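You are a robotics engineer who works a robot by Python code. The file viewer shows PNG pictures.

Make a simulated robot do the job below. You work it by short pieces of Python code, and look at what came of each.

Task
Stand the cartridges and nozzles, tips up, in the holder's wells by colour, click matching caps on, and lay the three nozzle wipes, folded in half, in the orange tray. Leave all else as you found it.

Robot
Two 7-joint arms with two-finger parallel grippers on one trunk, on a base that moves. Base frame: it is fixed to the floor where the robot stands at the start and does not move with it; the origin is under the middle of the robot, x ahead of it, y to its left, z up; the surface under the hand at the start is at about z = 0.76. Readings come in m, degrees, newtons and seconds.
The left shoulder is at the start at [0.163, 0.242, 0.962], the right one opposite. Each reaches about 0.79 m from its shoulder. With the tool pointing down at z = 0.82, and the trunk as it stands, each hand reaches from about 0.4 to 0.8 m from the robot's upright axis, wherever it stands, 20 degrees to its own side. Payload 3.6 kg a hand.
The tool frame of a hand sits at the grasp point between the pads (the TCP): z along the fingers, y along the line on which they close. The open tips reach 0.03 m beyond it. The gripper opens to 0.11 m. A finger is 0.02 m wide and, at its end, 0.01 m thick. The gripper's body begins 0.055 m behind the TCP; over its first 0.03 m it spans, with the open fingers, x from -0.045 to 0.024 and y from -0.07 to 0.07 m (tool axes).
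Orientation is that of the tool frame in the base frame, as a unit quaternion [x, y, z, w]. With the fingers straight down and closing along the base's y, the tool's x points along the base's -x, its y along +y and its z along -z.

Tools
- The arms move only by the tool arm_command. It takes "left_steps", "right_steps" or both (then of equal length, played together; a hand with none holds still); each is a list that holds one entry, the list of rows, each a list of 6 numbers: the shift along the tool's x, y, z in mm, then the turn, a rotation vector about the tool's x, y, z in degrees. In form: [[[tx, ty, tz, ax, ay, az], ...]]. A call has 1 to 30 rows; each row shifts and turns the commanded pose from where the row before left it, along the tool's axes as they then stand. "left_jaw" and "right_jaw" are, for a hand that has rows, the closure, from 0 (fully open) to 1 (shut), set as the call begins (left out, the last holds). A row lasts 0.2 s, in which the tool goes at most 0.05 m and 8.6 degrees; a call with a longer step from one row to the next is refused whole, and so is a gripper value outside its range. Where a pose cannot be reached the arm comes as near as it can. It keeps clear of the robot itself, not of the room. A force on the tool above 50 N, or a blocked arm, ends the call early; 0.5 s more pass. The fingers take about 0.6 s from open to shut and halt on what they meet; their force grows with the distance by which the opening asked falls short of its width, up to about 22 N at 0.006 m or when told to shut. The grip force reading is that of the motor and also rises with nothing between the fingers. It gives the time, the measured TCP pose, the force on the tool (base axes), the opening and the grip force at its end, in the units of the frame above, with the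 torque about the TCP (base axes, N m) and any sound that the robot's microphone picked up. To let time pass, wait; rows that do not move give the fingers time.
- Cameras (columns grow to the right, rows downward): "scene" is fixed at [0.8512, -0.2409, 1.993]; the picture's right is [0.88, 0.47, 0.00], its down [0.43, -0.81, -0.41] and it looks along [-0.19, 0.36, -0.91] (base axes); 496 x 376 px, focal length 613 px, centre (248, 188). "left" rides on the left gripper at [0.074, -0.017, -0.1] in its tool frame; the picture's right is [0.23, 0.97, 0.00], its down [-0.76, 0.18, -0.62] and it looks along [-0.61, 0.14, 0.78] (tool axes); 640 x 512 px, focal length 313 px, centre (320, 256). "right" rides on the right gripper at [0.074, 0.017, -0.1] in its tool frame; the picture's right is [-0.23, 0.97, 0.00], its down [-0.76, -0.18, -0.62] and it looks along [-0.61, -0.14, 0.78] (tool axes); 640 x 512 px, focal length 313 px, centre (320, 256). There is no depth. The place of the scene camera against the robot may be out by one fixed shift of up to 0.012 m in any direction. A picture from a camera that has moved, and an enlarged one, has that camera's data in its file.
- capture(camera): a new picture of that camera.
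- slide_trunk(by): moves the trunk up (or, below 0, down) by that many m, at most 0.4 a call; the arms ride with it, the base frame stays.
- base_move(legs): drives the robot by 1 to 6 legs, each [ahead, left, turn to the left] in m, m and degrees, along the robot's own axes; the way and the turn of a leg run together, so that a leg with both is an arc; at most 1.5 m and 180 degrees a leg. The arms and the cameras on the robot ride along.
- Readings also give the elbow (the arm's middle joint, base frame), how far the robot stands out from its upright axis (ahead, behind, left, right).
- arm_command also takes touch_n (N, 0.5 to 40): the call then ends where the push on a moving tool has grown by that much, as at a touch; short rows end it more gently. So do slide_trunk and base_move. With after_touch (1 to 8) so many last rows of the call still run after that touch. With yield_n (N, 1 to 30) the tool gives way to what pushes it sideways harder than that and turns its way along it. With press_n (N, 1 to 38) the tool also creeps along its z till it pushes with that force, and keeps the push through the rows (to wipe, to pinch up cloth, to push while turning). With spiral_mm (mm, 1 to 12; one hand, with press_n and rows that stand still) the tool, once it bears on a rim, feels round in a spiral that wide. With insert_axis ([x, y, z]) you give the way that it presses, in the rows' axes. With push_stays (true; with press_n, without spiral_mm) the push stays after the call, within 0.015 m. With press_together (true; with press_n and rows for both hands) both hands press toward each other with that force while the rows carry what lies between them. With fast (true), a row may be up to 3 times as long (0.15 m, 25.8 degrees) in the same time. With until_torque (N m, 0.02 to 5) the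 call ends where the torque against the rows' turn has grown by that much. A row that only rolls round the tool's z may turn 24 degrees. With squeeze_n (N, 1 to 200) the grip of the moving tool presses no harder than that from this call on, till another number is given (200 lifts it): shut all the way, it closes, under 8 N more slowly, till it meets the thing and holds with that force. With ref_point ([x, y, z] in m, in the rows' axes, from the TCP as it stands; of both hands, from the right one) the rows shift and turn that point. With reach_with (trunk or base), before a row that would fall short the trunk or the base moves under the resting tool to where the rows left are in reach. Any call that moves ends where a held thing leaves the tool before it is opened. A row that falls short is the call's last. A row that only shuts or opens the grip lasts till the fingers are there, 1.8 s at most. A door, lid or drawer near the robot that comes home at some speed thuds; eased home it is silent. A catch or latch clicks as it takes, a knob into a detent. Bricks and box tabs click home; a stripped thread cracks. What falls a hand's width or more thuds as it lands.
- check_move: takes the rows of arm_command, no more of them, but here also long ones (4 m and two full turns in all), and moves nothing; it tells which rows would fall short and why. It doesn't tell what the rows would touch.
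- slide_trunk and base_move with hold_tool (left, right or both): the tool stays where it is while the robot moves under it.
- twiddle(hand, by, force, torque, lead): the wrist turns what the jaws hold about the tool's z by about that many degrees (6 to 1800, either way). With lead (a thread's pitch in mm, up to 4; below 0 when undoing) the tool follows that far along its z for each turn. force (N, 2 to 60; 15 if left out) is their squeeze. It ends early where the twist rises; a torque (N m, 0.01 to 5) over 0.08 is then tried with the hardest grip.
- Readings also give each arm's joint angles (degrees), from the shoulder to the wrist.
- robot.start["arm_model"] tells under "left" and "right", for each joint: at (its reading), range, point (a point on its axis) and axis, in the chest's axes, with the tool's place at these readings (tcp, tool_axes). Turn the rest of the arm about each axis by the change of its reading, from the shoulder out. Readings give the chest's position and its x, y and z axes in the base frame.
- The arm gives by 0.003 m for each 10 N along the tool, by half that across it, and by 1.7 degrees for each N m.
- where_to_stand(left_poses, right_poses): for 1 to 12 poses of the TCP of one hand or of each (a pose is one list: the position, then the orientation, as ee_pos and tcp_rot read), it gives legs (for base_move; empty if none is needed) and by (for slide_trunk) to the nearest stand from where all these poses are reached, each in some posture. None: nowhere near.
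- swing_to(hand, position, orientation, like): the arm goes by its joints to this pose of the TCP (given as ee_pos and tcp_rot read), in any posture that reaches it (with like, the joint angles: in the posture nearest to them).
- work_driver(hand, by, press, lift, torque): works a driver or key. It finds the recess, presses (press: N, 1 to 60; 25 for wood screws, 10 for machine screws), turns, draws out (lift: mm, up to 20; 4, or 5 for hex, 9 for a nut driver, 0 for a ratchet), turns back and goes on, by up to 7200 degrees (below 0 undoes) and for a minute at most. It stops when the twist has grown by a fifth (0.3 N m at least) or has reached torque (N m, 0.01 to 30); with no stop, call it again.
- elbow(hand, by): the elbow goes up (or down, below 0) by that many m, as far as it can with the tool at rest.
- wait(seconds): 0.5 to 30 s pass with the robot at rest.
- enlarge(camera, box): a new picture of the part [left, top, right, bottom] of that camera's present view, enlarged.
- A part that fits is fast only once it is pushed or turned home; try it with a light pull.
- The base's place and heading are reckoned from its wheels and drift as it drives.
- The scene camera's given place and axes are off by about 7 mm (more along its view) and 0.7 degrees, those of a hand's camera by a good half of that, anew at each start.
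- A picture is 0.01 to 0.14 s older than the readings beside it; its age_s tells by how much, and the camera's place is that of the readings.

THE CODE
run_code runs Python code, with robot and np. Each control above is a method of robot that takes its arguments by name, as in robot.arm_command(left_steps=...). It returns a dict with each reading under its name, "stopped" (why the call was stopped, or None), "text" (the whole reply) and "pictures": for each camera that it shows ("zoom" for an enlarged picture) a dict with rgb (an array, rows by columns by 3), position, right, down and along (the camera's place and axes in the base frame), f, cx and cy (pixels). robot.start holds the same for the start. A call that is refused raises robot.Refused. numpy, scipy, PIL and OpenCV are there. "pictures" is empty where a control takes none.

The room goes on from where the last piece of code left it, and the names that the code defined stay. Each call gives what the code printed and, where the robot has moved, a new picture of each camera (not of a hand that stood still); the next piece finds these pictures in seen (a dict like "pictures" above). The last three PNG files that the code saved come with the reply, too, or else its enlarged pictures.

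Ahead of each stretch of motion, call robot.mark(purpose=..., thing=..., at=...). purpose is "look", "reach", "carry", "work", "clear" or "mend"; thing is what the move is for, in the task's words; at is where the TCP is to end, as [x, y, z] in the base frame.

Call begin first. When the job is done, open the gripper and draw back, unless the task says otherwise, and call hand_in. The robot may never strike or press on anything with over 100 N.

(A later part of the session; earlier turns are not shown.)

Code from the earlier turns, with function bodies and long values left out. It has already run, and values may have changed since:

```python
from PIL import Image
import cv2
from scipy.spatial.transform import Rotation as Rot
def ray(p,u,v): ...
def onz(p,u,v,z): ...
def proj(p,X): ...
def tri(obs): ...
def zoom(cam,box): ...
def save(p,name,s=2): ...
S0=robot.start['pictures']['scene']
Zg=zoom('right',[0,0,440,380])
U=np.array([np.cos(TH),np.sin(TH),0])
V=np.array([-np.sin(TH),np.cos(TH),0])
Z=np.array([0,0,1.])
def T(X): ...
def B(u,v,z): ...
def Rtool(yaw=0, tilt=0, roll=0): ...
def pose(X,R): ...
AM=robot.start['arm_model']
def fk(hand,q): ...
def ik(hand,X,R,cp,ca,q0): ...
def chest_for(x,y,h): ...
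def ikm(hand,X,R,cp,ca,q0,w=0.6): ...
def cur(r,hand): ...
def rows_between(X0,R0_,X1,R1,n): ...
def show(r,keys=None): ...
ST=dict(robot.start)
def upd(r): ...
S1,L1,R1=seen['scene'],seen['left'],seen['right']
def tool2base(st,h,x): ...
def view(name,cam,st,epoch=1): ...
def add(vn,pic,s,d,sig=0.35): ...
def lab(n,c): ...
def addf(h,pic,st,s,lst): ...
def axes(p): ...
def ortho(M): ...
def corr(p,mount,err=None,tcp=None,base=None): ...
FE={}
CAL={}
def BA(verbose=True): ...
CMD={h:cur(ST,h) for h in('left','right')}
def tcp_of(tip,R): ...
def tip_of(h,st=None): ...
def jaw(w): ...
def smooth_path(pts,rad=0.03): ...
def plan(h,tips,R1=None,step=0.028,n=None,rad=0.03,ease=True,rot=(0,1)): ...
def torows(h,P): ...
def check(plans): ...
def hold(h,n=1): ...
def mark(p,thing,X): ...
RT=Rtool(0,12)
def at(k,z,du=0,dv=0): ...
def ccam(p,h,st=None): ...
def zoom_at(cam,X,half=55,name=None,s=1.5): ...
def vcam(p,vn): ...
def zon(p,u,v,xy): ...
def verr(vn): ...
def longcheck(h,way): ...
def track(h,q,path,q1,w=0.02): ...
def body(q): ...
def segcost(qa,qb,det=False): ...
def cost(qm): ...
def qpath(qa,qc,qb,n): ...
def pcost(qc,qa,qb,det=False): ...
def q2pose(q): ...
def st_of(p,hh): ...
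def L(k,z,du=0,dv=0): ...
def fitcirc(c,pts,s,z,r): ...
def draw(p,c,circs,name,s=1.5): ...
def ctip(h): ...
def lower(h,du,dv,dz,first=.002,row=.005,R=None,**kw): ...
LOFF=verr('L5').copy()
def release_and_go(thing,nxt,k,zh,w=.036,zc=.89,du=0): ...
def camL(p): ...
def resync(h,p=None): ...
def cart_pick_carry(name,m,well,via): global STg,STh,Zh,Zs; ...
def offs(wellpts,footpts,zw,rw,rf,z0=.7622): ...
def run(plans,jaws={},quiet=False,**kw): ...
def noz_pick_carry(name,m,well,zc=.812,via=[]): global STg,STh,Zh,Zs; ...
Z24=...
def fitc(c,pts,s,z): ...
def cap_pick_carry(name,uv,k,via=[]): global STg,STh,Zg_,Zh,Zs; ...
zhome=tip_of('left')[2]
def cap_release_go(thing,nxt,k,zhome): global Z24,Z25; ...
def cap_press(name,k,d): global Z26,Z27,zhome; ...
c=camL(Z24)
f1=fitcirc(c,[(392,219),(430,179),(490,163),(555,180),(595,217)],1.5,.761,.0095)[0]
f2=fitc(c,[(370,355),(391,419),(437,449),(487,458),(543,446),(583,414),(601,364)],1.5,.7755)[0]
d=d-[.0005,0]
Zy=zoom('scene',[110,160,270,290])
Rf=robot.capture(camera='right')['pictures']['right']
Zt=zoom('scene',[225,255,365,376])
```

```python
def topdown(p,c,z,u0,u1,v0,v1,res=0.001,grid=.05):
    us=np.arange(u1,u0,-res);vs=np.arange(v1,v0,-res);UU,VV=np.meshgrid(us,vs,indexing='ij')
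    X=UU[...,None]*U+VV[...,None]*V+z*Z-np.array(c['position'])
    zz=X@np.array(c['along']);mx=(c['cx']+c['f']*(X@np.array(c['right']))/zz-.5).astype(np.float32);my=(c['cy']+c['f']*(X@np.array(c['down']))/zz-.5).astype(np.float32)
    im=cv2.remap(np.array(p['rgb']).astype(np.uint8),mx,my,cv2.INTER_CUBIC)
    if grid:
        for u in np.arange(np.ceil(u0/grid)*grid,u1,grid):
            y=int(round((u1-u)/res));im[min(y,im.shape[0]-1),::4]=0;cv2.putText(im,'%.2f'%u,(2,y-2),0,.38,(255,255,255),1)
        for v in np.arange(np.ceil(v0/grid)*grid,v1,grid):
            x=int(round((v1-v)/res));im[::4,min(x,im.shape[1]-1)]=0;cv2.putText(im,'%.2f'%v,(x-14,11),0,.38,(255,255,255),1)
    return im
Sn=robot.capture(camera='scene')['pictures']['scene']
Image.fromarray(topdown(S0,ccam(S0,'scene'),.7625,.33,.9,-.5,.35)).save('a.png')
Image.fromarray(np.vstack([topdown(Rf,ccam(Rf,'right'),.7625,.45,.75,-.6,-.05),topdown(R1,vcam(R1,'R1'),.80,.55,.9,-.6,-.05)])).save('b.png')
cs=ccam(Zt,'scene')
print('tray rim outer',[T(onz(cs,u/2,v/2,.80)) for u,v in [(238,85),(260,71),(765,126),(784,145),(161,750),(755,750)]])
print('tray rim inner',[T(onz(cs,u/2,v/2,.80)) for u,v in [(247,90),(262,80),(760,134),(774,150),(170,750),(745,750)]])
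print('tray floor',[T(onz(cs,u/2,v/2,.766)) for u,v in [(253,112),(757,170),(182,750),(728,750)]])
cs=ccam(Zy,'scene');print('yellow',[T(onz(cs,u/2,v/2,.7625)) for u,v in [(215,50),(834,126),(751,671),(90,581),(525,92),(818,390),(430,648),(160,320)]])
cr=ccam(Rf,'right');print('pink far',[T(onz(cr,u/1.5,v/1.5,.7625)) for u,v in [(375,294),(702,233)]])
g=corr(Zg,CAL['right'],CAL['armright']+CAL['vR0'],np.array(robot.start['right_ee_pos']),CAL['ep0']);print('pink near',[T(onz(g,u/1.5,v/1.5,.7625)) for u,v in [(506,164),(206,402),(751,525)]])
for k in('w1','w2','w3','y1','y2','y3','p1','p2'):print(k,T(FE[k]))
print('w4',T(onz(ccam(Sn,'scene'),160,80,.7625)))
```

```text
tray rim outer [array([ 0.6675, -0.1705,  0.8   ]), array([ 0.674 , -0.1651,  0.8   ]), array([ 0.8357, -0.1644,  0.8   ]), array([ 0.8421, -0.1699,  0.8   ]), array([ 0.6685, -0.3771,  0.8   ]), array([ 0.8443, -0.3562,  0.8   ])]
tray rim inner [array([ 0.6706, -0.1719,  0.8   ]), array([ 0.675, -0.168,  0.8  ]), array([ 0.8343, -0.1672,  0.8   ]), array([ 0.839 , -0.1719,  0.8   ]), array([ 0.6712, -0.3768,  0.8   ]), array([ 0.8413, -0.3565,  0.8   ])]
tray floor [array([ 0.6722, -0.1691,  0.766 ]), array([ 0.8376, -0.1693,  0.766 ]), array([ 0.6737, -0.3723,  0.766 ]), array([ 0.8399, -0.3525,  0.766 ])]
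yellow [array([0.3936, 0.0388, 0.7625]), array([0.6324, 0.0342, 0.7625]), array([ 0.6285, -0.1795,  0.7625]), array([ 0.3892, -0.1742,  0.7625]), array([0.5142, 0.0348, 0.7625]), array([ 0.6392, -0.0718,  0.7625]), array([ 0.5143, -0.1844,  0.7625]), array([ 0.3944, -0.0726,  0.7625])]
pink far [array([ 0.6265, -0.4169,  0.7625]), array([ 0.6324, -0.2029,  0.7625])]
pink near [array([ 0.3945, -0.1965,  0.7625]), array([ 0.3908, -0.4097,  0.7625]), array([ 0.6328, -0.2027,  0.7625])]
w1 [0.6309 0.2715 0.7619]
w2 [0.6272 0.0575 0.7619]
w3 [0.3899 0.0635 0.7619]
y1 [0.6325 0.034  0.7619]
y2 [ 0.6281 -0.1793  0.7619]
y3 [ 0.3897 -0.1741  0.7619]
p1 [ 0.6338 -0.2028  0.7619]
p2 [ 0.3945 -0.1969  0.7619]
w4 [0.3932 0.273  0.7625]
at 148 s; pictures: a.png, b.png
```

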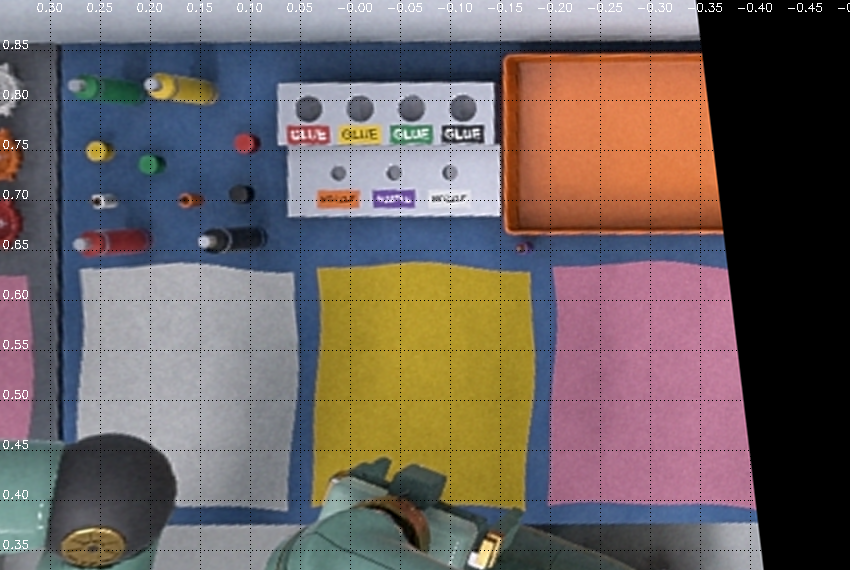

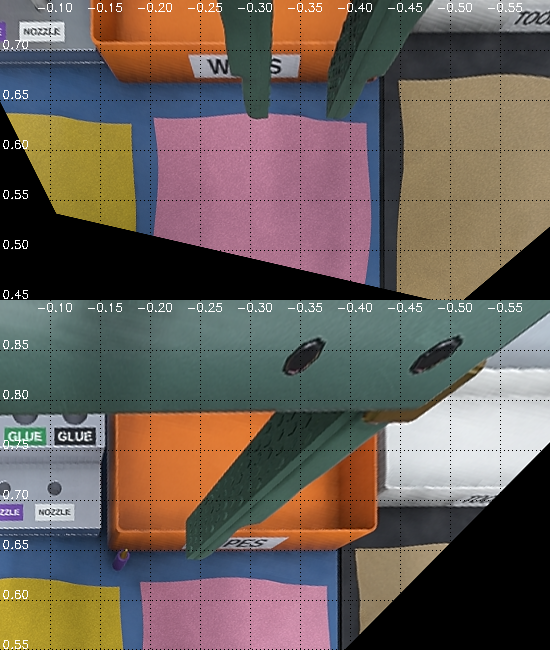

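```python
def RW(tilt=0,lean=0,yaw=-90):
    # tilt: fingers point toward +u; lean: fingers point toward +v
    return Rot.from_rotvec(-V*np.radians(tilt))*Rot.from_rotvec(U*np.radians(lean))*Rtool(yaw,0)
print(T(RW(20,10).apply([0,0,1])),T(RW().apply([1,0,0])))
WC=dict(white=(.511,.166),yellow=(.511,-.070),pink=(.512,-.306));TV=-.2955;HS=.0845
def chestT(u0,v0): 
    b=B(u0,v0,0);return chest_for(b[0],b[1],21.4)
def trial(u0,v0,seq):
    cp_,ca_=chestT(u0,v0)
    for hh,sg in(('left',1),('right',-1)):
        q=np.array(ST[hh+'_joint angles']);q[6]+=-90 if hh=='left' else 90
        for nm,u,v,z,t in seq:
            R=RW(t);q,e=ikm(hh,tcp_of(B(u,v+sg*HS,z),R),R,cp_,ca_,q);print(hh,nm,np.round(q).astype(int),round(e,1),np.round(T(cp_+ca_@fk(hh,q)[2][3]),2))
trial(.11,-.129,[('white',.511,.166,.762,0),('lift',.53,.166,.91,10),('mid',.56,-.15,.92,15)])
print()
trial(.11,-.25,[('yellow',.511,-.07,.762,0),('lift',.53,-.07,.91,10),('pink',.512,-.306,.762,0),('lift',.53,-.306,.92,10),('far',.815,TV,.925,22),('end',.715,TV,.775,22)])
```

```text
[ 0.3368  0.1736 -0.9254] [0. 1. 0.]
left white [  97   94  -70  137  130 -112  -10] 0.0 [0.28 0.43 0.97]
left lift [ 162   88 -102  130  163 -140    9] 0.2 [0.3  0.42 0.99]
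left mid [ 144   26  -83  123  146 -114   46] 0.0 [0.53 0.22 1.11]
right white [ 118  -22  -90   81 -119  105  -20] 17.7 [ 0.55 -0.23  0.99]
right lift [151 -22 -90  75 -96 103 -26] 15.6 [ 0.5  -0.23  1.13]
right mid [ 140   34  -80  128 -113  120  -35] 0.0 [ 0.52 -0.52  1.09]

left yellow [  82   67  -50  143  142 -135   32] 5.4 [0.4  0.27 0.9 ]
left lift [ 146   68  -85  137  159 -126   26] 0.0 [0.39 0.27 1.04]
left pink [ 121   18  -92  127  128 -104   51] 0.0 [0.58 0.06 1.  ]
left lift [ 144   19  -82  120  151 -113   50] 0.0 [0.53 0.06 1.12]
left far [ 131   10  -86   68  121 -112    4] 0.0 [0.57 0.02 1.06]
left end [ 119   20  -93  105  105 -103   28] 0.0 [0.57 0.07 0.99]
right yellow [ 120   -5  -91  105 -118  105  -14] 0.0 [ 0.58 -0.44  0.99]
right lift [ 142   -4  -82   99 -109  114  -22] 0.0 [ 0.54 -0.44  1.11]
right pink [ 124   42  -96  140 -116  102  -24] 0.0 [ 0.52 -0.68  1.  ]
right lift [ 139   41  -76  132 -108  123  -38] 0.0 [ 0.5  -0.67  1.08]
right far [ 136   25  -93   79 -123  105  -69] 0.0 [ 0.55 -0.6   1.07]
right end [ 124   36  -99  114 -134   95  -39] 0.0 [ 0.54 -0.65  1.01]
at 148 s; pictures: none, as the robot has not moved
```

```python
def score(u0,v0,seq):
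    cp_,ca_=chestT(u0,v0);out=[]
    for hh,sg in(('left',1),('right',-1)):
        q=np.array([120,50,-80,120,130,-115,20.]) if hh=='left' else np.array([125,10,-90,110,-118,105,-25.]);rg_=np.array(AM[hh]['range']);mm=99;me=0
        for nm,u,v,z,t in seq:
            R=RW(t);q,e=ikm(hh,tcp_of(B(u,v+sg*HS,z),R),R,cp_,ca_,q);mg=np.minimum(q-rg_[:,0],rg_[:,1]-q);me=max(me,e)
            if mg.min()<mm: mm=mg.min();w=(nm,int(mg.argmin())+1)
        out.append((round(mm),w,round(me)))
    return out
sw=[('pin',.511,.166,.762,0),('lift',.53,.166,.91,10)]
for u0,v0 in[(.04,-.06),(.04,0),(.0,-.02),(.07,-.03),(.07,.03)]: print(u0,v0,score(u0,v0,sw))
s2=[('yellow',.511,-.07,.762,0),('ylift',.53,-.07,.91,10),('pink',.512,-.306,.762,0),('plift',.53,-.306,.92,10),('far',.815,TV,.925,22),('end',.715,TV,.775,22)]
for u0,v0 in[(.07,-.22),(.07,-.26),(.05,-.24),(.05,-.28),(.085,-.24)]: print(u0,v0,score(u0,v0,s2))
```

```text
0.04 -0.06 [(13, ('lift', 5), 0), (11, ('lift', 2), 0)]
0.04 0 [(14, ('lift', 5), 0), (22, ('lift', 2), 0)]
0.0 -0.02 [(18, ('lift', 5), 0), (17, ('lift', 2), 0)]
0.07 -0.03 [(8, ('pin', 4), 0), (16, ('pin', 2), 0)]
0.07 0.03 [(8, ('pin', 4), 0), (27, ('lift', 2), 0)]
0.07 -0.22 [(8, ('yellow', 4), 0), (10, ('pink', 4), 0)]
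0.07 -0.26 [(8, ('yellow', 4), 0), (13, ('pink', 4), 0)]
0.05 -0.24 [(12, ('yellow', 4), 0), (15, ('pink', 4), 0)]
0.05 -0.28 [(12, ('ylift', 5), 0), (14, ('ylift', 2), 0)]
0.085 -0.24 [(5, ('yellow', 4), 0), (8, ('pink', 4), 0)]
at 148 s; pictures: none, as the robot has not moved
```

```python
def base_to(u0,v0,hd=21.4):
    x,y,h=ST['robot x, y, heading'];d=B(u0,v0,0)-[x,y,0];th=np.radians(hd-h)
    dl=Rot.from_euler('z',-(np.radians(h)+th/2)).apply(d)
    before={k:cur(ST,k) for k in CMD}
    r=upd(robot.base_move(legs=[[float(dl[0]),float(dl[1]),float(hd-h)]]))
    for k in CMD:
        Xa,Ra=before[k];Xb,Rb=cur(r,k);dR=Rb*Ra.inv();CMD[k]=(Xb+dR.apply(CMD[k][0]-Xa),dR*CMD[k][1])
    print('t',r['time_s'],'base',T([*r['robot x, y, heading'][:2],0]),r['robot x, y, heading'][2],r['stopped'],'tips',T(tip_of('left')),T(tip_of('right')))
    return r
t0=ctip('left');up=t0.copy();up[2]=.89;up-=.008*U
mark('clear','red cap',tcp_of(up,RT))
r=run({'left':plan('left',[up],RT,n=3)})
mark('reach','white nozzle wipe',tcp_of(B(.511,.25,.762),RW()))
r=base_to(.04,-.02,22.0)
Z25=zoom_at('scene',(at('wY',.84)+at('wG',.84))/2-.02*U,62,'b.png',2)
```

```text
left t 149.4 tip [0.7816 0.0264 0.89  ] err [0.3 0.1 0.1] [-0.2  0.1 -0.2] w 0.0318 g 0.1 F [ 0.  -0.2 -0.4] q [121, 27, -75, 80, 130, -128, 97]
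t 151.1 base [ 0.0379 -0.0194  0.    ] 22.1 None tips [0.709  0.1363 0.8896] [ 0.4677 -0.2208  0.9001]
at 151 s; pictures: scene, right, left, b.png
```

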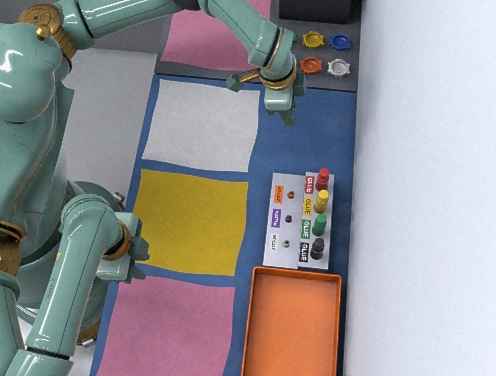

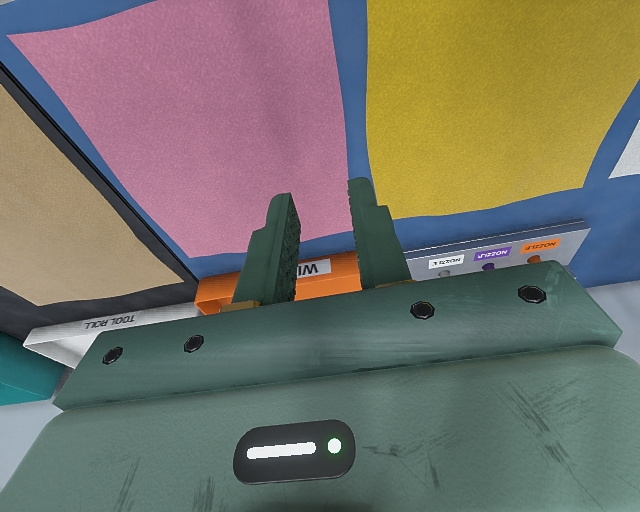

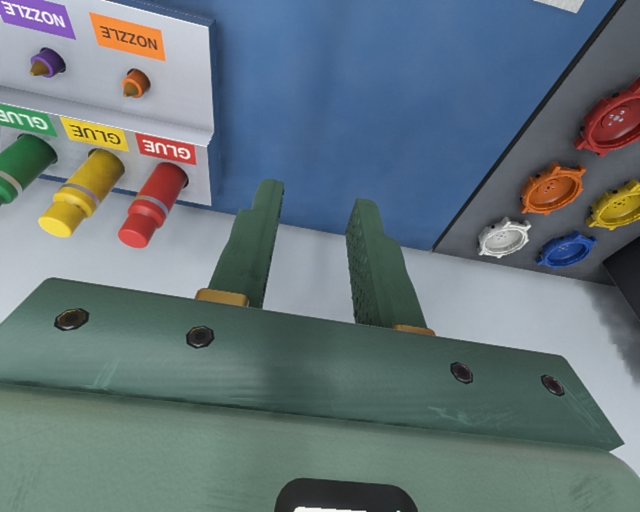

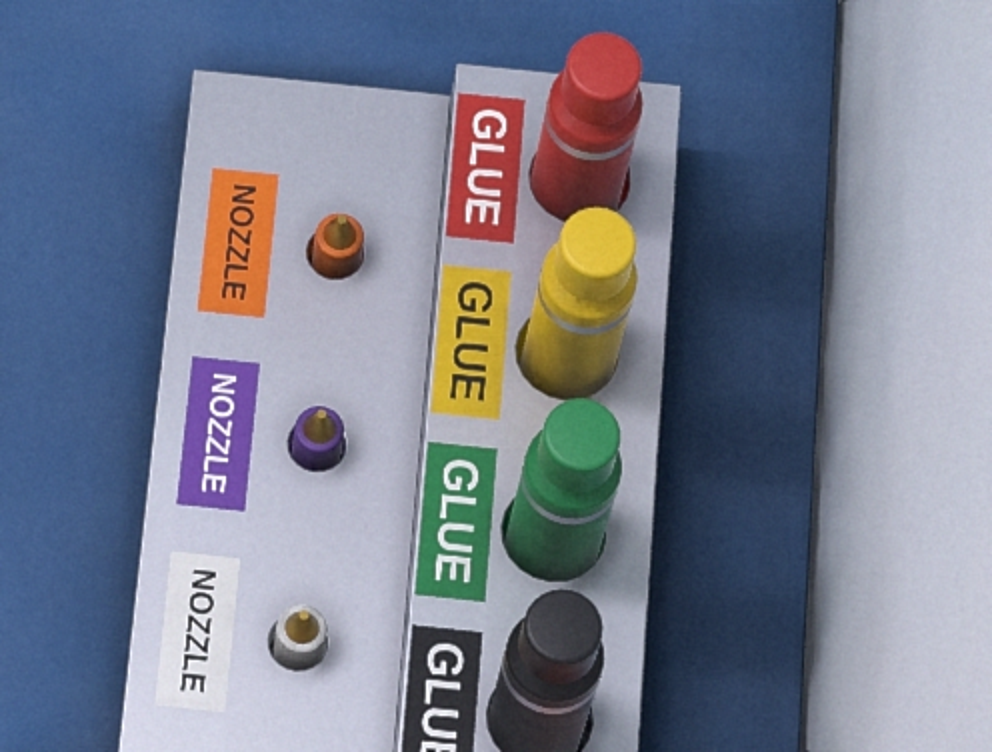

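```python
Lf=robot.capture(camera='left')['pictures']['left'];Rf=robot.capture(camera='right')['pictures']['right']
def camR(p): return corr(p,CAL['right'],CAL['armright']+CAL['vR2'],np.array(st_of(p,'right')['right_ee_pos']))
ROFF=CAL['armright'][:3]+CAL['vR2'][:3];print('ROFF',T(ROFF))
print('L w1',T(onz(camL(Lf),577,13,.762)-FE['w1']),'hn+',T(onz(camL(Lf),210,148,.799)-FE['hn+']))
print('R y1',T(onz(camR(Rf),583,187,.762)-FE['y1']),'w2',T(onz(camR(Rf),609,177,.762)-FE['w2']),'p3',T(onz(camR(Rf),7,35,.762)),'p4',T(onz(camR(Rf),189,257,.762)))
Zw=zoom('scene',[125,65,285,186]);Zy=zoom('scene',[105,160,265,281])
def edges(p,c,v0,v1,isc,name=None):
    im=topdown(p,c,.7625,.37,.66,v0,v1,res=.0005,grid=0).astype(int);m=isc(im)
    out={}
    for v in np.arange(v0+.015,v1-.01,.02):
        col=m[:,int((v1-v)/.0005)];i=np.where(col)[0]
        if len(i): out[round(v,3)]=(round(.66-i.max()*.0005,4),round(.66-i.min()*.0005,4),round(.66-(i.max()+i.min())*.00025,4))
    row=m[int((.66-.512)/.0005)];j=np.where(row)[0];print('sides',v1-j.min()*.0005,v1-j.max()*.0005);print(out)
edges(Zw,ccam(Zw,'scene'),.045,.285,lambda im:(im[...,0]>95)&(im[...,2]-im[...,0]<30)&(abs(im[...,1]-im[...,0])<15)&(np.arange(im.shape[0])[:,None]<560))
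edges(Zy,ccam(Zy,'scene'),-.19,.05,lambda im:(im[...,0]-im[...,2]>40)&(im[...,1]-im[...,2]>40))
Image.fromarray(topdown(Rf,camR(Rf),.7625,.36,.7,-.45,.1)).save('a.png')
```

```text
ROFF [ 0.0005  0.0009 -0.0026]
L w1 [ 0.0002 -0.0002  0.0001] hn+ [ 0.0002  0.0041 -0.    ]
R y1 [-0.0019 -0.0004  0.0001] w2 [-0.0041 -0.0023  0.0001] p3 [ 0.3892 -0.4097  0.762 ] p4 [ 0.6253 -0.415   0.762 ]
sides 0.27099999999999996 0.052999999999999964
{np.float64(0.06): (np.float64(0.445), np.float64(0.627), np.float64(0.536)), np.float64(0.08): (np.float64(0.3915), np.float64(0.6275), np.float64(0.5095)), np.float64(0.1): (np.float64(0.3935), np.float64(0.6295), np.float64(0.5115)), np.float64(0.12): (np.float64(0.395), np.float64(0.6325), np.float64(0.5138)), np.float64(0.14): (np.float64(0.3945), np.float64(0.6355), np.float64(0.515)), np.float64(0.16): (np.float64(0.394), np.float64(0.637), np.float64(0.5155)), np.float64(0.18): (np.float64(0.3945), np.float64(0.6365), np.float64(0.5155)), np.float64(0.2): (np.float64(0.3955), np.float64(0.635), np.float64(0.5152)), np.float64(0.22): (np.float64(0.3965), np.float64(0.633), np.float64(0.5148)), np.float64(0.24): (np.float64(0.3965), np.float64(0.632), np.float64(0.5143)), np.float64(0.26): (np.float64(0.395), np.float64(0.6315), np.float64(0.5132))}
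sides 0.034 -0.1835
{np.float64(-0.175): (np.float64(0.426), np.float64(0.628), np.float64(0.527)), np.float64(-0.155): (np.float64(0.4475), np.float64(0.6285), np.float64(0.538)), np.float64(-0.135): (np.float64(0.444), np.float64(0.6305), np.float64(0.5372)), np.float64(-0.115): (np.float64(0.3915), np.float64(0.6335), np.float64(0.5125)), np.float64(-0.095): (np.float64(0.379), np.float64(0.6365), np.float64(0.5078)), np.float64(-0.075): (np.float64(0.4045), np.float64(0.638), np.float64(0.5212)), np.float64(-0.055): (np.float64(0.396), np.float64(0.6375), np.float64(0.5168)), np.float64(-0.035): (np.float64(0.397), np.float64(0.6355), np.float64(0.5162)), np.float64(-0.015): (np.float64(0.398), np.float64(0.6335), np.float64(0.5158)), np.float64(0.005): (np.float64(0.398), np.float64(0.6325), np.float64(0.5152)), np.float64(0.025): (np.float64(0.396), np.float64(0.632), np.float64(0.514))}
at 151 s; pictures: a.png
```

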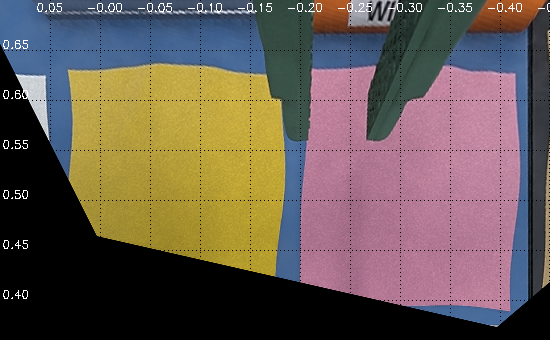

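```python
OFF={'left':LOFF,'right':ROFF}
def both(wl,wr,Rl,Rr,step=.028,n=None,**kw):
    if n is None: n=max(len(plan('left',wl,Rl,step=step,**kw)),len(plan('right',wr,Rr,step=step,**kw)))
    return {'left':plan('left',wl,Rl,n=n,**kw),'right':plan('right',wr,Rr,n=n,**kw)}
def tl(h,u,v,z): return B(u,v,z)-OFF[h]
PIN={'left':(.514,.247),'right':(.5095,.077)}
PL=both([tl('left',.53,.247,.85),tl('left',*PIN['left'],.775)],[tl('right',.505,.05,.85),tl('right',*PIN['right'],.775)],RW(),RW(),rad=.05,rot=(0,.9))
print(len(PL['left']));check(PL)
```

```text
20
every row is in reach
at 151 s; pictures: scene
```

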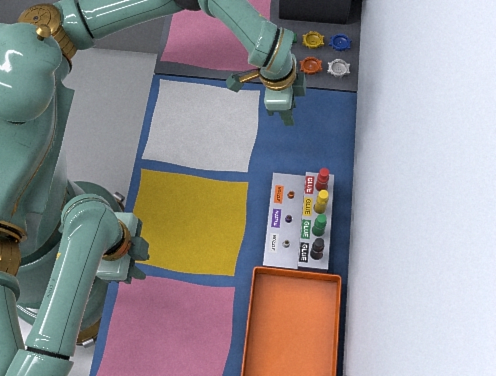

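```python
mark('reach','white nozzle wipe',tcp_of(tl('left',*PIN['left'],.762),RW()))
r=run(PL,{'left':jaw(.036),'right':jaw(.036)})
print(r['text'])
Za_=zoom('scene',[125,55,295,184]);save(Za_,'a.png',2)
```

```text
left t 155.5 tip [0.5157 0.2482 0.7721] err [ 0.7  0.3 -0.1] [-0.3 -0.1 -0.2] w 0.0357 g 0.1 F [ 0.1 -0.  -0.1] q [95, 61, -62, 127, 138, -132, 21]
right t 155.5 tip [0.5086 0.0755 0.7788] err [-0.3 -0.8  1.2] [ 0.3  0.2 -0. ] w 0.036 g 0.1 F [-0.1 -0.3  0.3] q [120, -2, -90, 93, -118, 108, -29]
time_s: 155.5
left_ee_pos: [0.3898, 0.4191, 0.8021]
left_tcp_rot: [0.565, 0.825, -0.001, 0.003]
left_contact_force: [0.1, 0.0, -0.1]
left_torque: [0.0, 0.02, 0.0]
left_width: 0.0357
left_grip_force: 0.1
left_joint angles: [94.8, 60.6, -61.9, 126.9, 137.7, -131.6, 21.2]
left_elbow: [0.162, 0.5838, 0.9202]
right_ee_pos: [0.4463, 0.2554, 0.8088]
right_tcp_rot: [0.564, 0.826, 0.0, -0.003]
right_contact_force: [0.0, -0.3, 0.3]
right_torque: [0.05, -0.01, -0.01]
right_width: 0.036
right_grip_force: 0.1
right_joint angles: [120.2, -2.1, -90.1, 93.1, -117.8, 108.0, -28.6]
right_elbow: [0.553, -0.0152, 1.0]
left joints allow a turn about the tool's z of: [210.0, -170.0]
right joints allow a turn about the tool's z of: [220.0, -140.0]
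trunk travel left (down, up): [-0.085, 0.678]
robot x, y, heading: [0.0426, -0.0045, 22.1]
stands out: [0.54, 0.32, 0.57, 0.3]
chest position: [0.1756, 0.049, 0.9711]
chest axes: [[0.8493, 0.3446, -0.4], [-0.3761, 0.9266, -0.0003], [0.3705, 0.1506, 0.9165]]
at 155 s; pictures: scene, right, left, a.png
```

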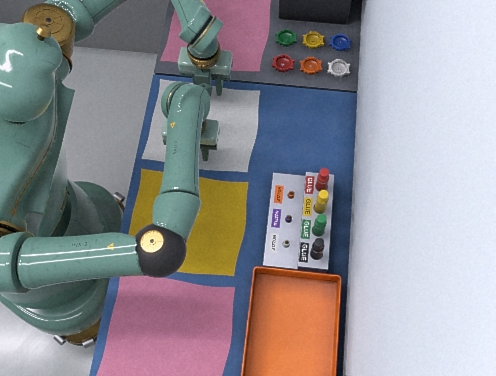

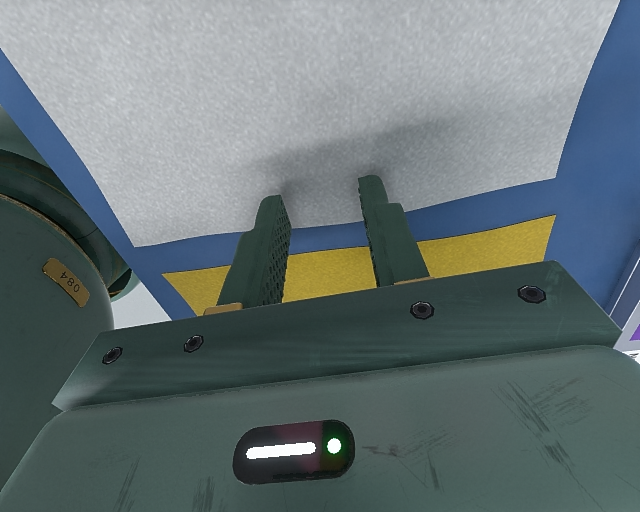

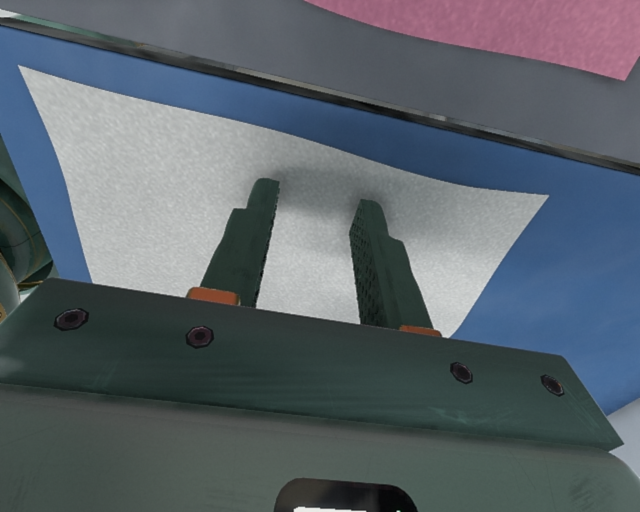

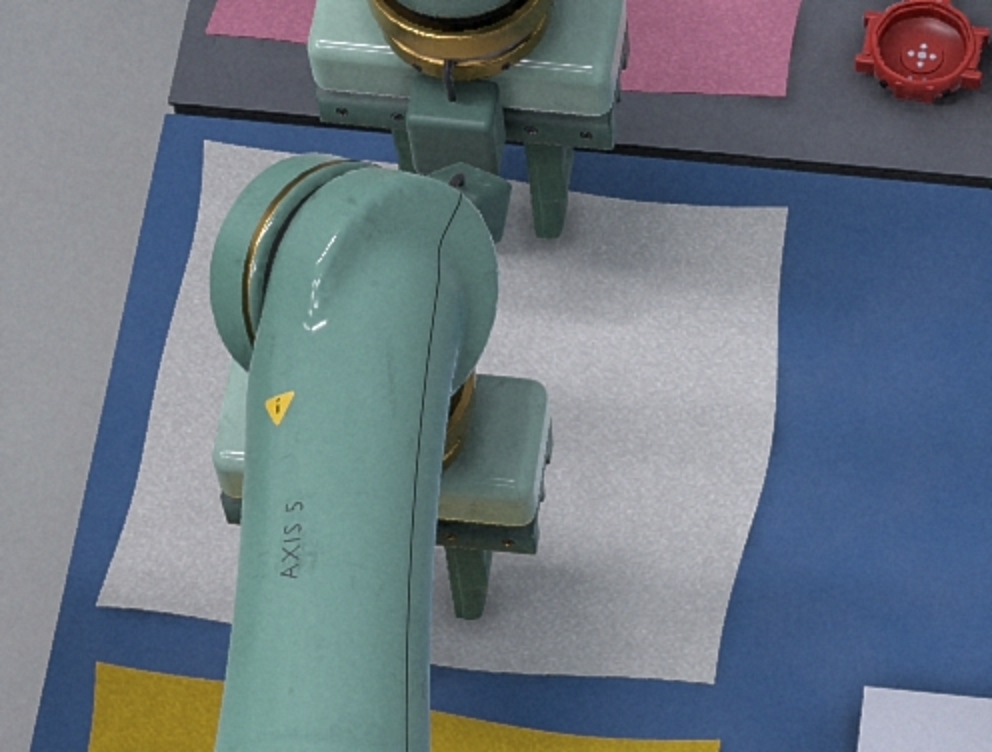

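```python
def side(h,p,a,b,Lk):
    c=camL(p) if h=='left' else camR(p)
    A,Bb=onz(c,*a,.762),onz(c,*b,.762);l=np.linalg.norm(A-Bb);cz=c['position'][2];z=cz-(cz-.762)*Lk/l
    A,Bb=onz(c,*a,z),onz(c,*b,z);t=tip_of(h,st_of(p,h))+OFF[h]
    print(h,'len at .762',round(l,4),'z',round(z,4),'corners',T(A),T(Bb),'mid',T((A+Bb)/2),'tip',T(t),'above',round(t[2]-z,4));return T((A+Bb)/2),T(t)
side('left',seen['left'],(19,66),(549,195),.2377);side('right',seen['right'],(134,247),(556,178),.2374)
```

```text
left len at .762 0.2373 z 0.7618 corners [0.3887 0.2778 0.7618] [0.6264 0.2735 0.7618] mid [0.5076 0.2757 0.7618] tip [0.5127 0.248  0.7747] above 0.0129
right len at .762 0.2373 z 0.7619 corners [0.39   0.0649 0.7619] [0.6273 0.0577 0.7619] mid [0.5086 0.0613 0.7619] tip [0.5096 0.0761 0.7761] above 0.0141
at 155 s; pictures: none, as the robot has not moved
```

```python
a=ctip('left')-.0035*U+.001*V-.0115*Z;b=ctip('right')+.001*V-.0127*Z
mark('work','white nozzle wipe',tcp_of(a,RW()))
r=run(both([a],[b],RW(),RW(),n=3),touch_n=4)
r=run({'left':hold('left',4),'right':hold('right',4)},press_n=4)
r=run({'left':hold('left',5),'right':hold('right',5)},{'left':1,'right':1},press_n=4,squeeze_n=200)
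Zl_=zoom('left',[200,110,440,302]);save(Zl_,'a.png',1.5)
Zr_=zoom('right',[200,110,440,302]);save(Zr_,'b.png',1.5)
```

```text
left t 156.5 tip [0.5116 0.2499 0.76  ] err [ 0.1  1.1 -0.7] [-0.3 -0.1 -0.2] w 0.0357 g 0.0 F [ 0.3 -0.4  0. ] q [92, 61, -61, 128, 135, -130, 20]
right t 156.5 tip [0.5087 0.0764 0.7654] err [-0.2 -0.9  0.5] [ 0.3  0.1 -0. ] w 0.036 g 0.2 F [-0.1 -0.2  0.2] q [119, -2, -91, 93, -119, 107, -28]
left t 157.6 tip [0.512  0.2488 0.7592] err [ 0.5 -0.1 -1.5] [-0.2 -0.1 -0.2] w 0.0355 g 0.1 F [1.5 0.2 4.9] q [92, 61, -62, 128, 135, -130, 20]
right t 157.6 tip [0.5088 0.0767 0.7643] err [-0.2 -0.6 -0.6] [ 0.3 -0.1  0.1] w 0.036 g 0.0 F [ 0.9 -0.1  4.3] q [119, -2, -91, 93, -119, 107, -28]
left t 159.6 tip [0.512  0.249  0.7592] err [0.1 0.2 0. ] [ 0.   0.2 -0. ] w 0.002 g 21.9 F [-0.9 -0.6  4.4] q [92, 61, -62, 128, 135, -130, 20]
right t 159.6 tip [0.5086 0.0771 0.7643] err [-0.1  0.5  0. ] [-0.2  0.   0. ] w 0.002 g 19.2 F [-0.5 -0.2  4.1] q [119, -2, -91, 93, -119, 107, -28]
at 160 s; pictures: scene, right, left, a.png, b.png
```

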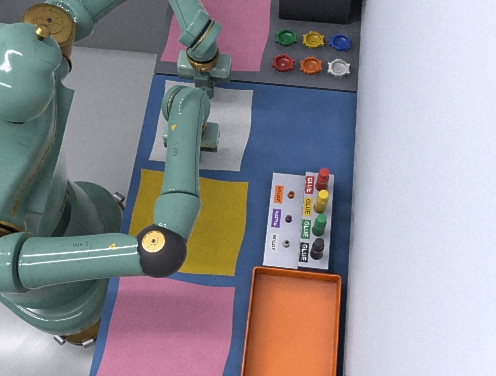

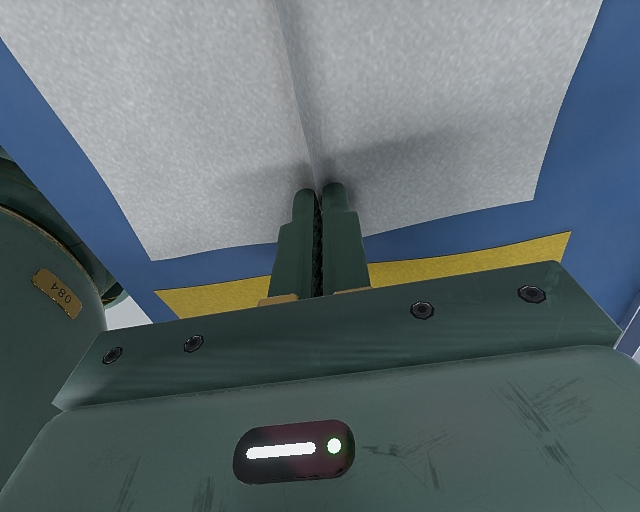

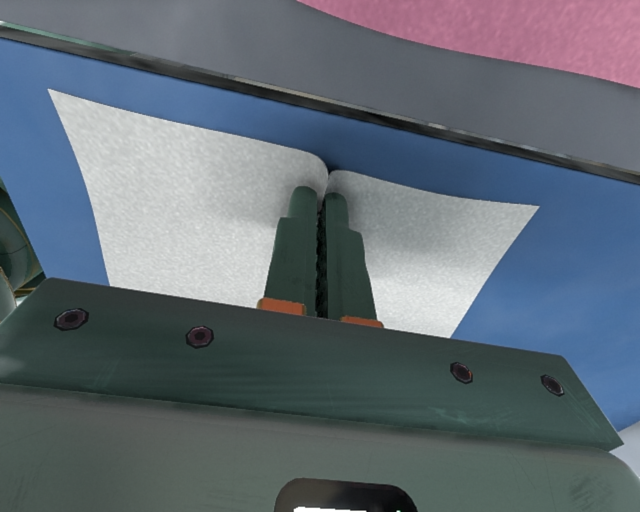

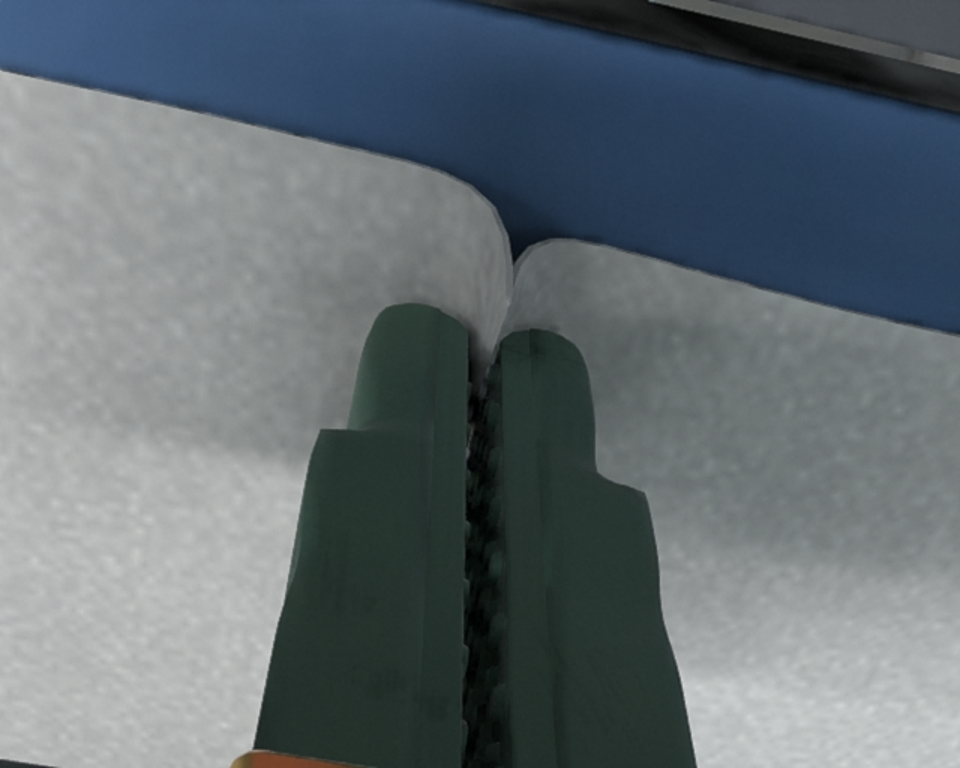

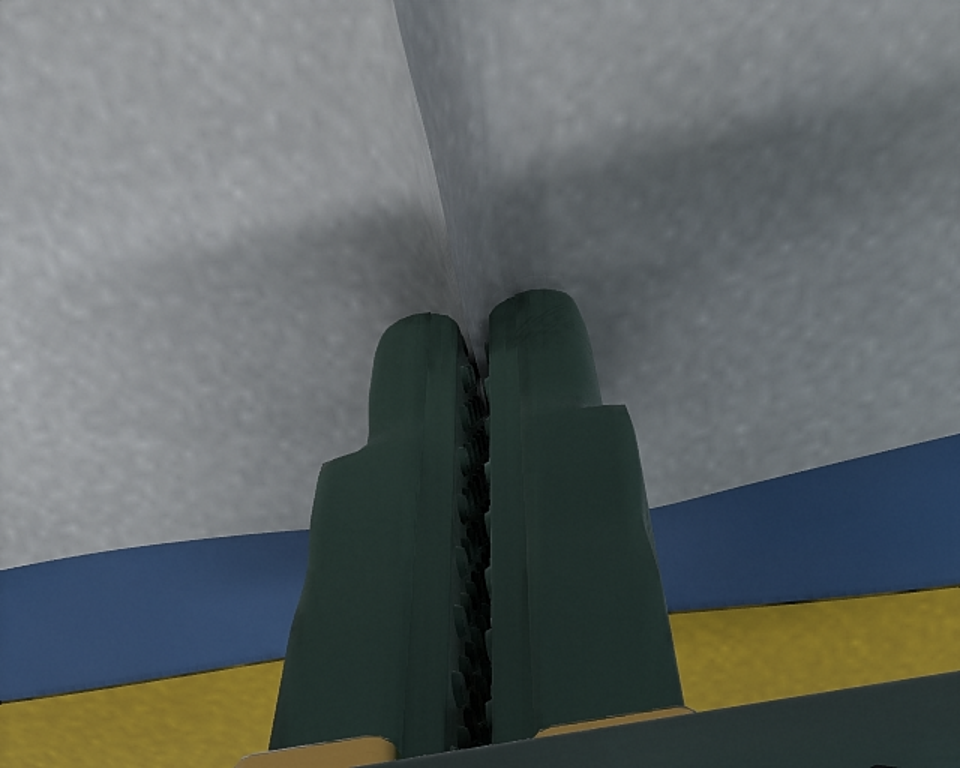

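```python
def halves(h,p,a,b):
    c=camL(p) if h=='left' else camR(p);t=T(tip_of(h,st_of(p,h))+OFF[h]);A,Bb=T(onz(c,*a,.762)),T(onz(c,*b,.762));print(h,'near',round(t[0]-A[0],4),'far',round(Bb[0]-t[0],4),'v',A[1]-t[1],Bb[1]-t[1])
halves('left',seen['left'],(48,89),(540,207));halves('right',seen['right'],(151,261),(534,200))
def pair(uc,vc,z,hs,du=0): return tl('left',uc+du,vc+hs,z),tl('right',uc-du,vc-hs,z)
HSW=(T(tip_of('left')+LOFF)[1]-T(tip_of('right')+ROFF)[1])/2;VC=(T(tip_of('left')+LOFF)[1]+T(tip_of('right')+ROFF)[1])/2;print(HSW,VC)
a1,b1=pair(.510,VC,.86,HSW,.001);a2,b2=pair(.53,VC-.01,.905,HSW,.001)
PL=both([a1,a2],[b1,b2],RW(8),RW(8),step=.02,rot=(.5,1));check(PL)
mark('work','white nozzle wipe',tcp_of(a2,RW(8)))
r=run(PL)
Za_=zoom('scene',[135,45,305,174]);save(Za_,'a.png',2)
```

```text
left near 0.1063 far 0.1015 v 0.02812035059255541 0.02377425892428381
right near 0.1028 far 0.1004 v -0.014000452709185138 -0.019648352190643113
0.0850346202075273 0.16301672294824143
every row is in reach
left t 162.0 tip [0.5317 0.2393 0.9017] err [-0.3  0.3 -0.5] [-0.  -0.1 -0.2] w 0.002 g 21.8 F [-0.1 -1.4 -0.2] q [125, 58, -71, 122, 155, -136, 26]
right t 162.0 tip [0.5291 0.0664 0.9068] err [ 0.7 -0.7 -0.8] [-0.1  0.2 -0.2] w 0.002 g 19.6 F [ 0.   1.2 -0.1] q [137, -1, -85, 89, -113, 116, -37]
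at 162 s; pictures: scene, right, left, a.png
```

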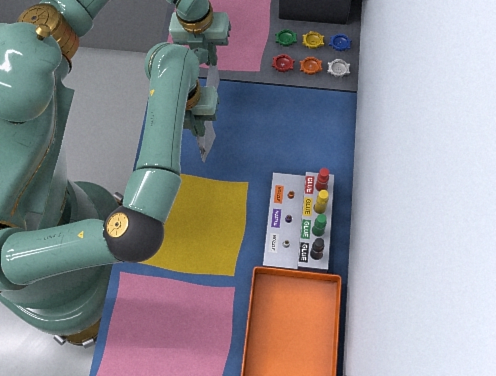

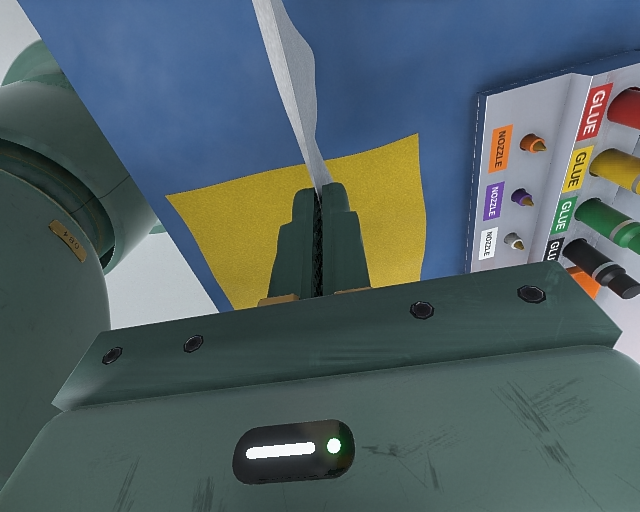

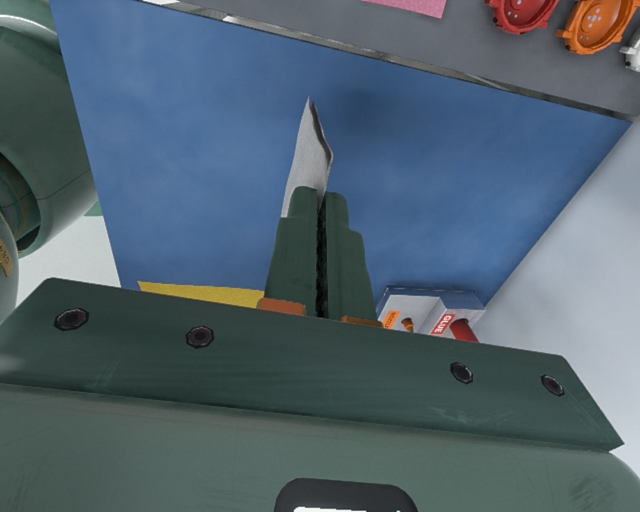

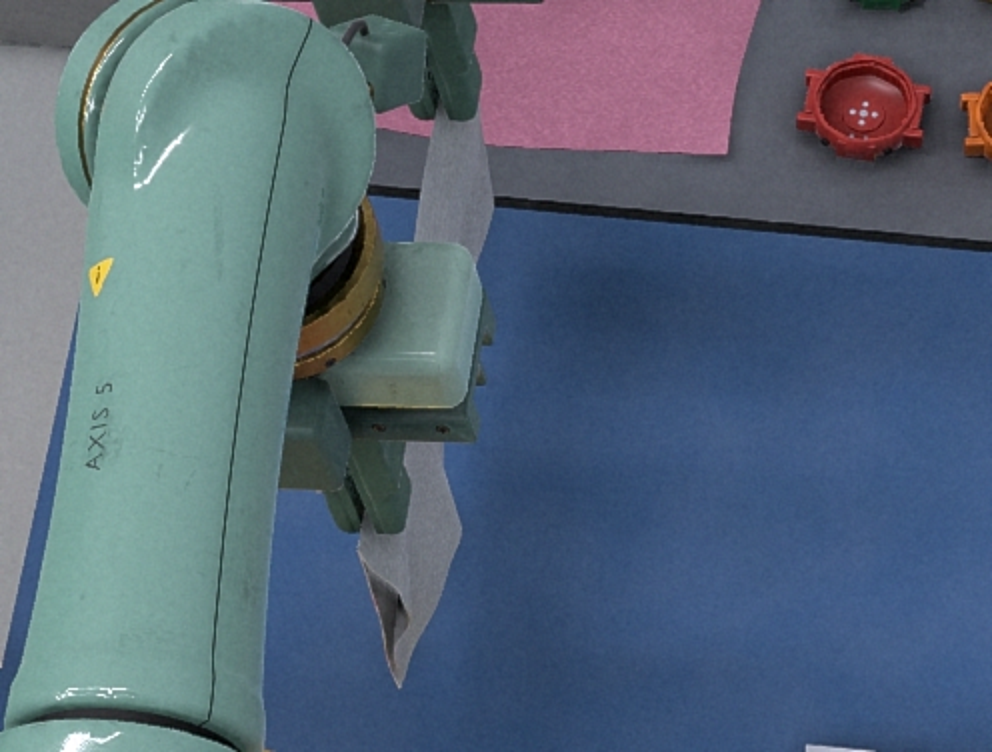

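```python
mark('carry','white nozzle wipe',tcp_of(tl('left',.72,TV+HSW,.775),RW(22)))
r=base_to(.052,-.245,22.0)
print(r['left_contact_force'],r['right_contact_force'],r['left_width'],r['right_width'])
HSW-=.0008
def wp(lst,hs,du=0):
    ps=[pair(u,v,z,hs,du) for u,v,z in lst];return [p[0] for p in ps],[p[1] for p in ps]
wl,wr=wp([(.585,TV+.02,.925),(.72,TV,.925),(.808,TV,.90)],HSW)
PL=both(wl,wr,RW(22),RW(22),step=.022,rad=.06,rot=(0,.8));print(len(PL['left']));check(PL)
Rf=robot.capture(camera='right')['pictures']['right'];Lf=robot.capture(camera='left')['pictures']['left']
```

```text
t 164.3 base [ 0.0498 -0.2495  0.    ] 21.8 None tips [0.5453 0.0144 0.9014] [ 0.5429 -0.1588  0.9067]
[0.6, -2.0, -0.2] [-0.2, 1.0, -0.1] 0.002 0.002
21
every row is in reach
at 164 s; pictures: scene, right, left
```

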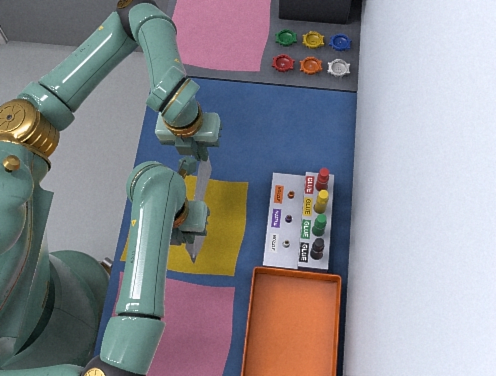

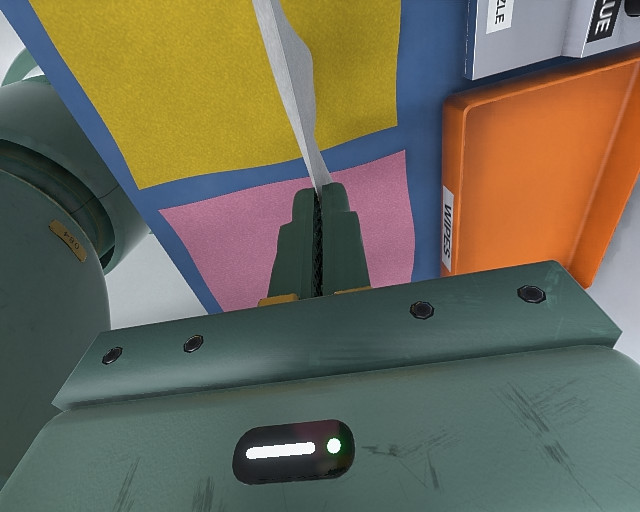

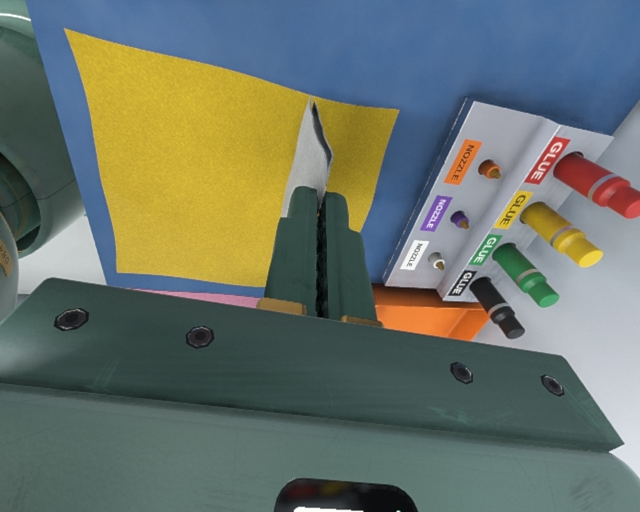

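```python
dL=[T(onz(camL(Lf),399,110,.762)-FE['y1']),T(onz(camL(Lf),64,28,.762))-[.3936,.0388,.762],T(onz(camL(Lf),613,136,.799)-FE['hf+'])]
dR=[T(onz(camR(Rf),397,126,.762)-FE['y2']),T(onz(camR(Rf),139,189,.762)-FE['y3']),T(onz(camR(Rf),405,150,.762)-FE['p1']),T(onz(camR(Rf),159,210,.762)-FE['p2'])]
print(np.round(dL,4),np.round(dR,4))
if max(np.abs(dL).max(),np.abs(dR).max())<.008:
    r=run(PL)
    Za_=zoom('scene',[215,225,385,354]);save(Za_,'a.png',2)
```

```text
[[-0.0042  0.0012  0.0001]
 [-0.004   0.0019  0.    ]
 [-0.0089  0.0025 -0.    ]] [[-0.0009  0.0011  0.0001]
 [ 0.0008  0.0028  0.0001]
 [-0.0006  0.0011  0.0001]
 [ 0.0016  0.0019  0.0001]]
at 164 s; pictures: none, as the robot has not moved
```

```python
OFF={'left':LOFF+.003*U-.0015*V,'right':ROFF-.0015*V}
wl,wr=wp([(.585,TV+.02,.925),(.72,TV,.925),(.808,TV,.895)],HSW)
PL=both(wl,wr,RW(22),RW(22),step=.022,rad=.06,rot=(0,.8))
r=run(PL)
Za_=zoom('scene',[215,225,385,354]);save(Za_,'a.png',2)
```

```text
left t 169.7 tip [ 0.8044 -0.2095  0.8921] err [-1.6 -0.9 -0.1] [ 0.3 -0.1 -0.2] w 0.002 g 22.0 F [-0.6 -0.2 -0.1] q [116, -1, -62, 50, 98, -120, -6]
right t 169.7 tip [ 0.8081 -0.3803  0.8958] err [ 0.8 -1.1 -1.7] [-0.1  0.4 -0.2] w 0.002 g 19.3 F [0.  0.1 0. ] q [132, 20, -97, 64, -120, 98, -75]
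at 170 s; pictures: scene, right, left, a.png
```

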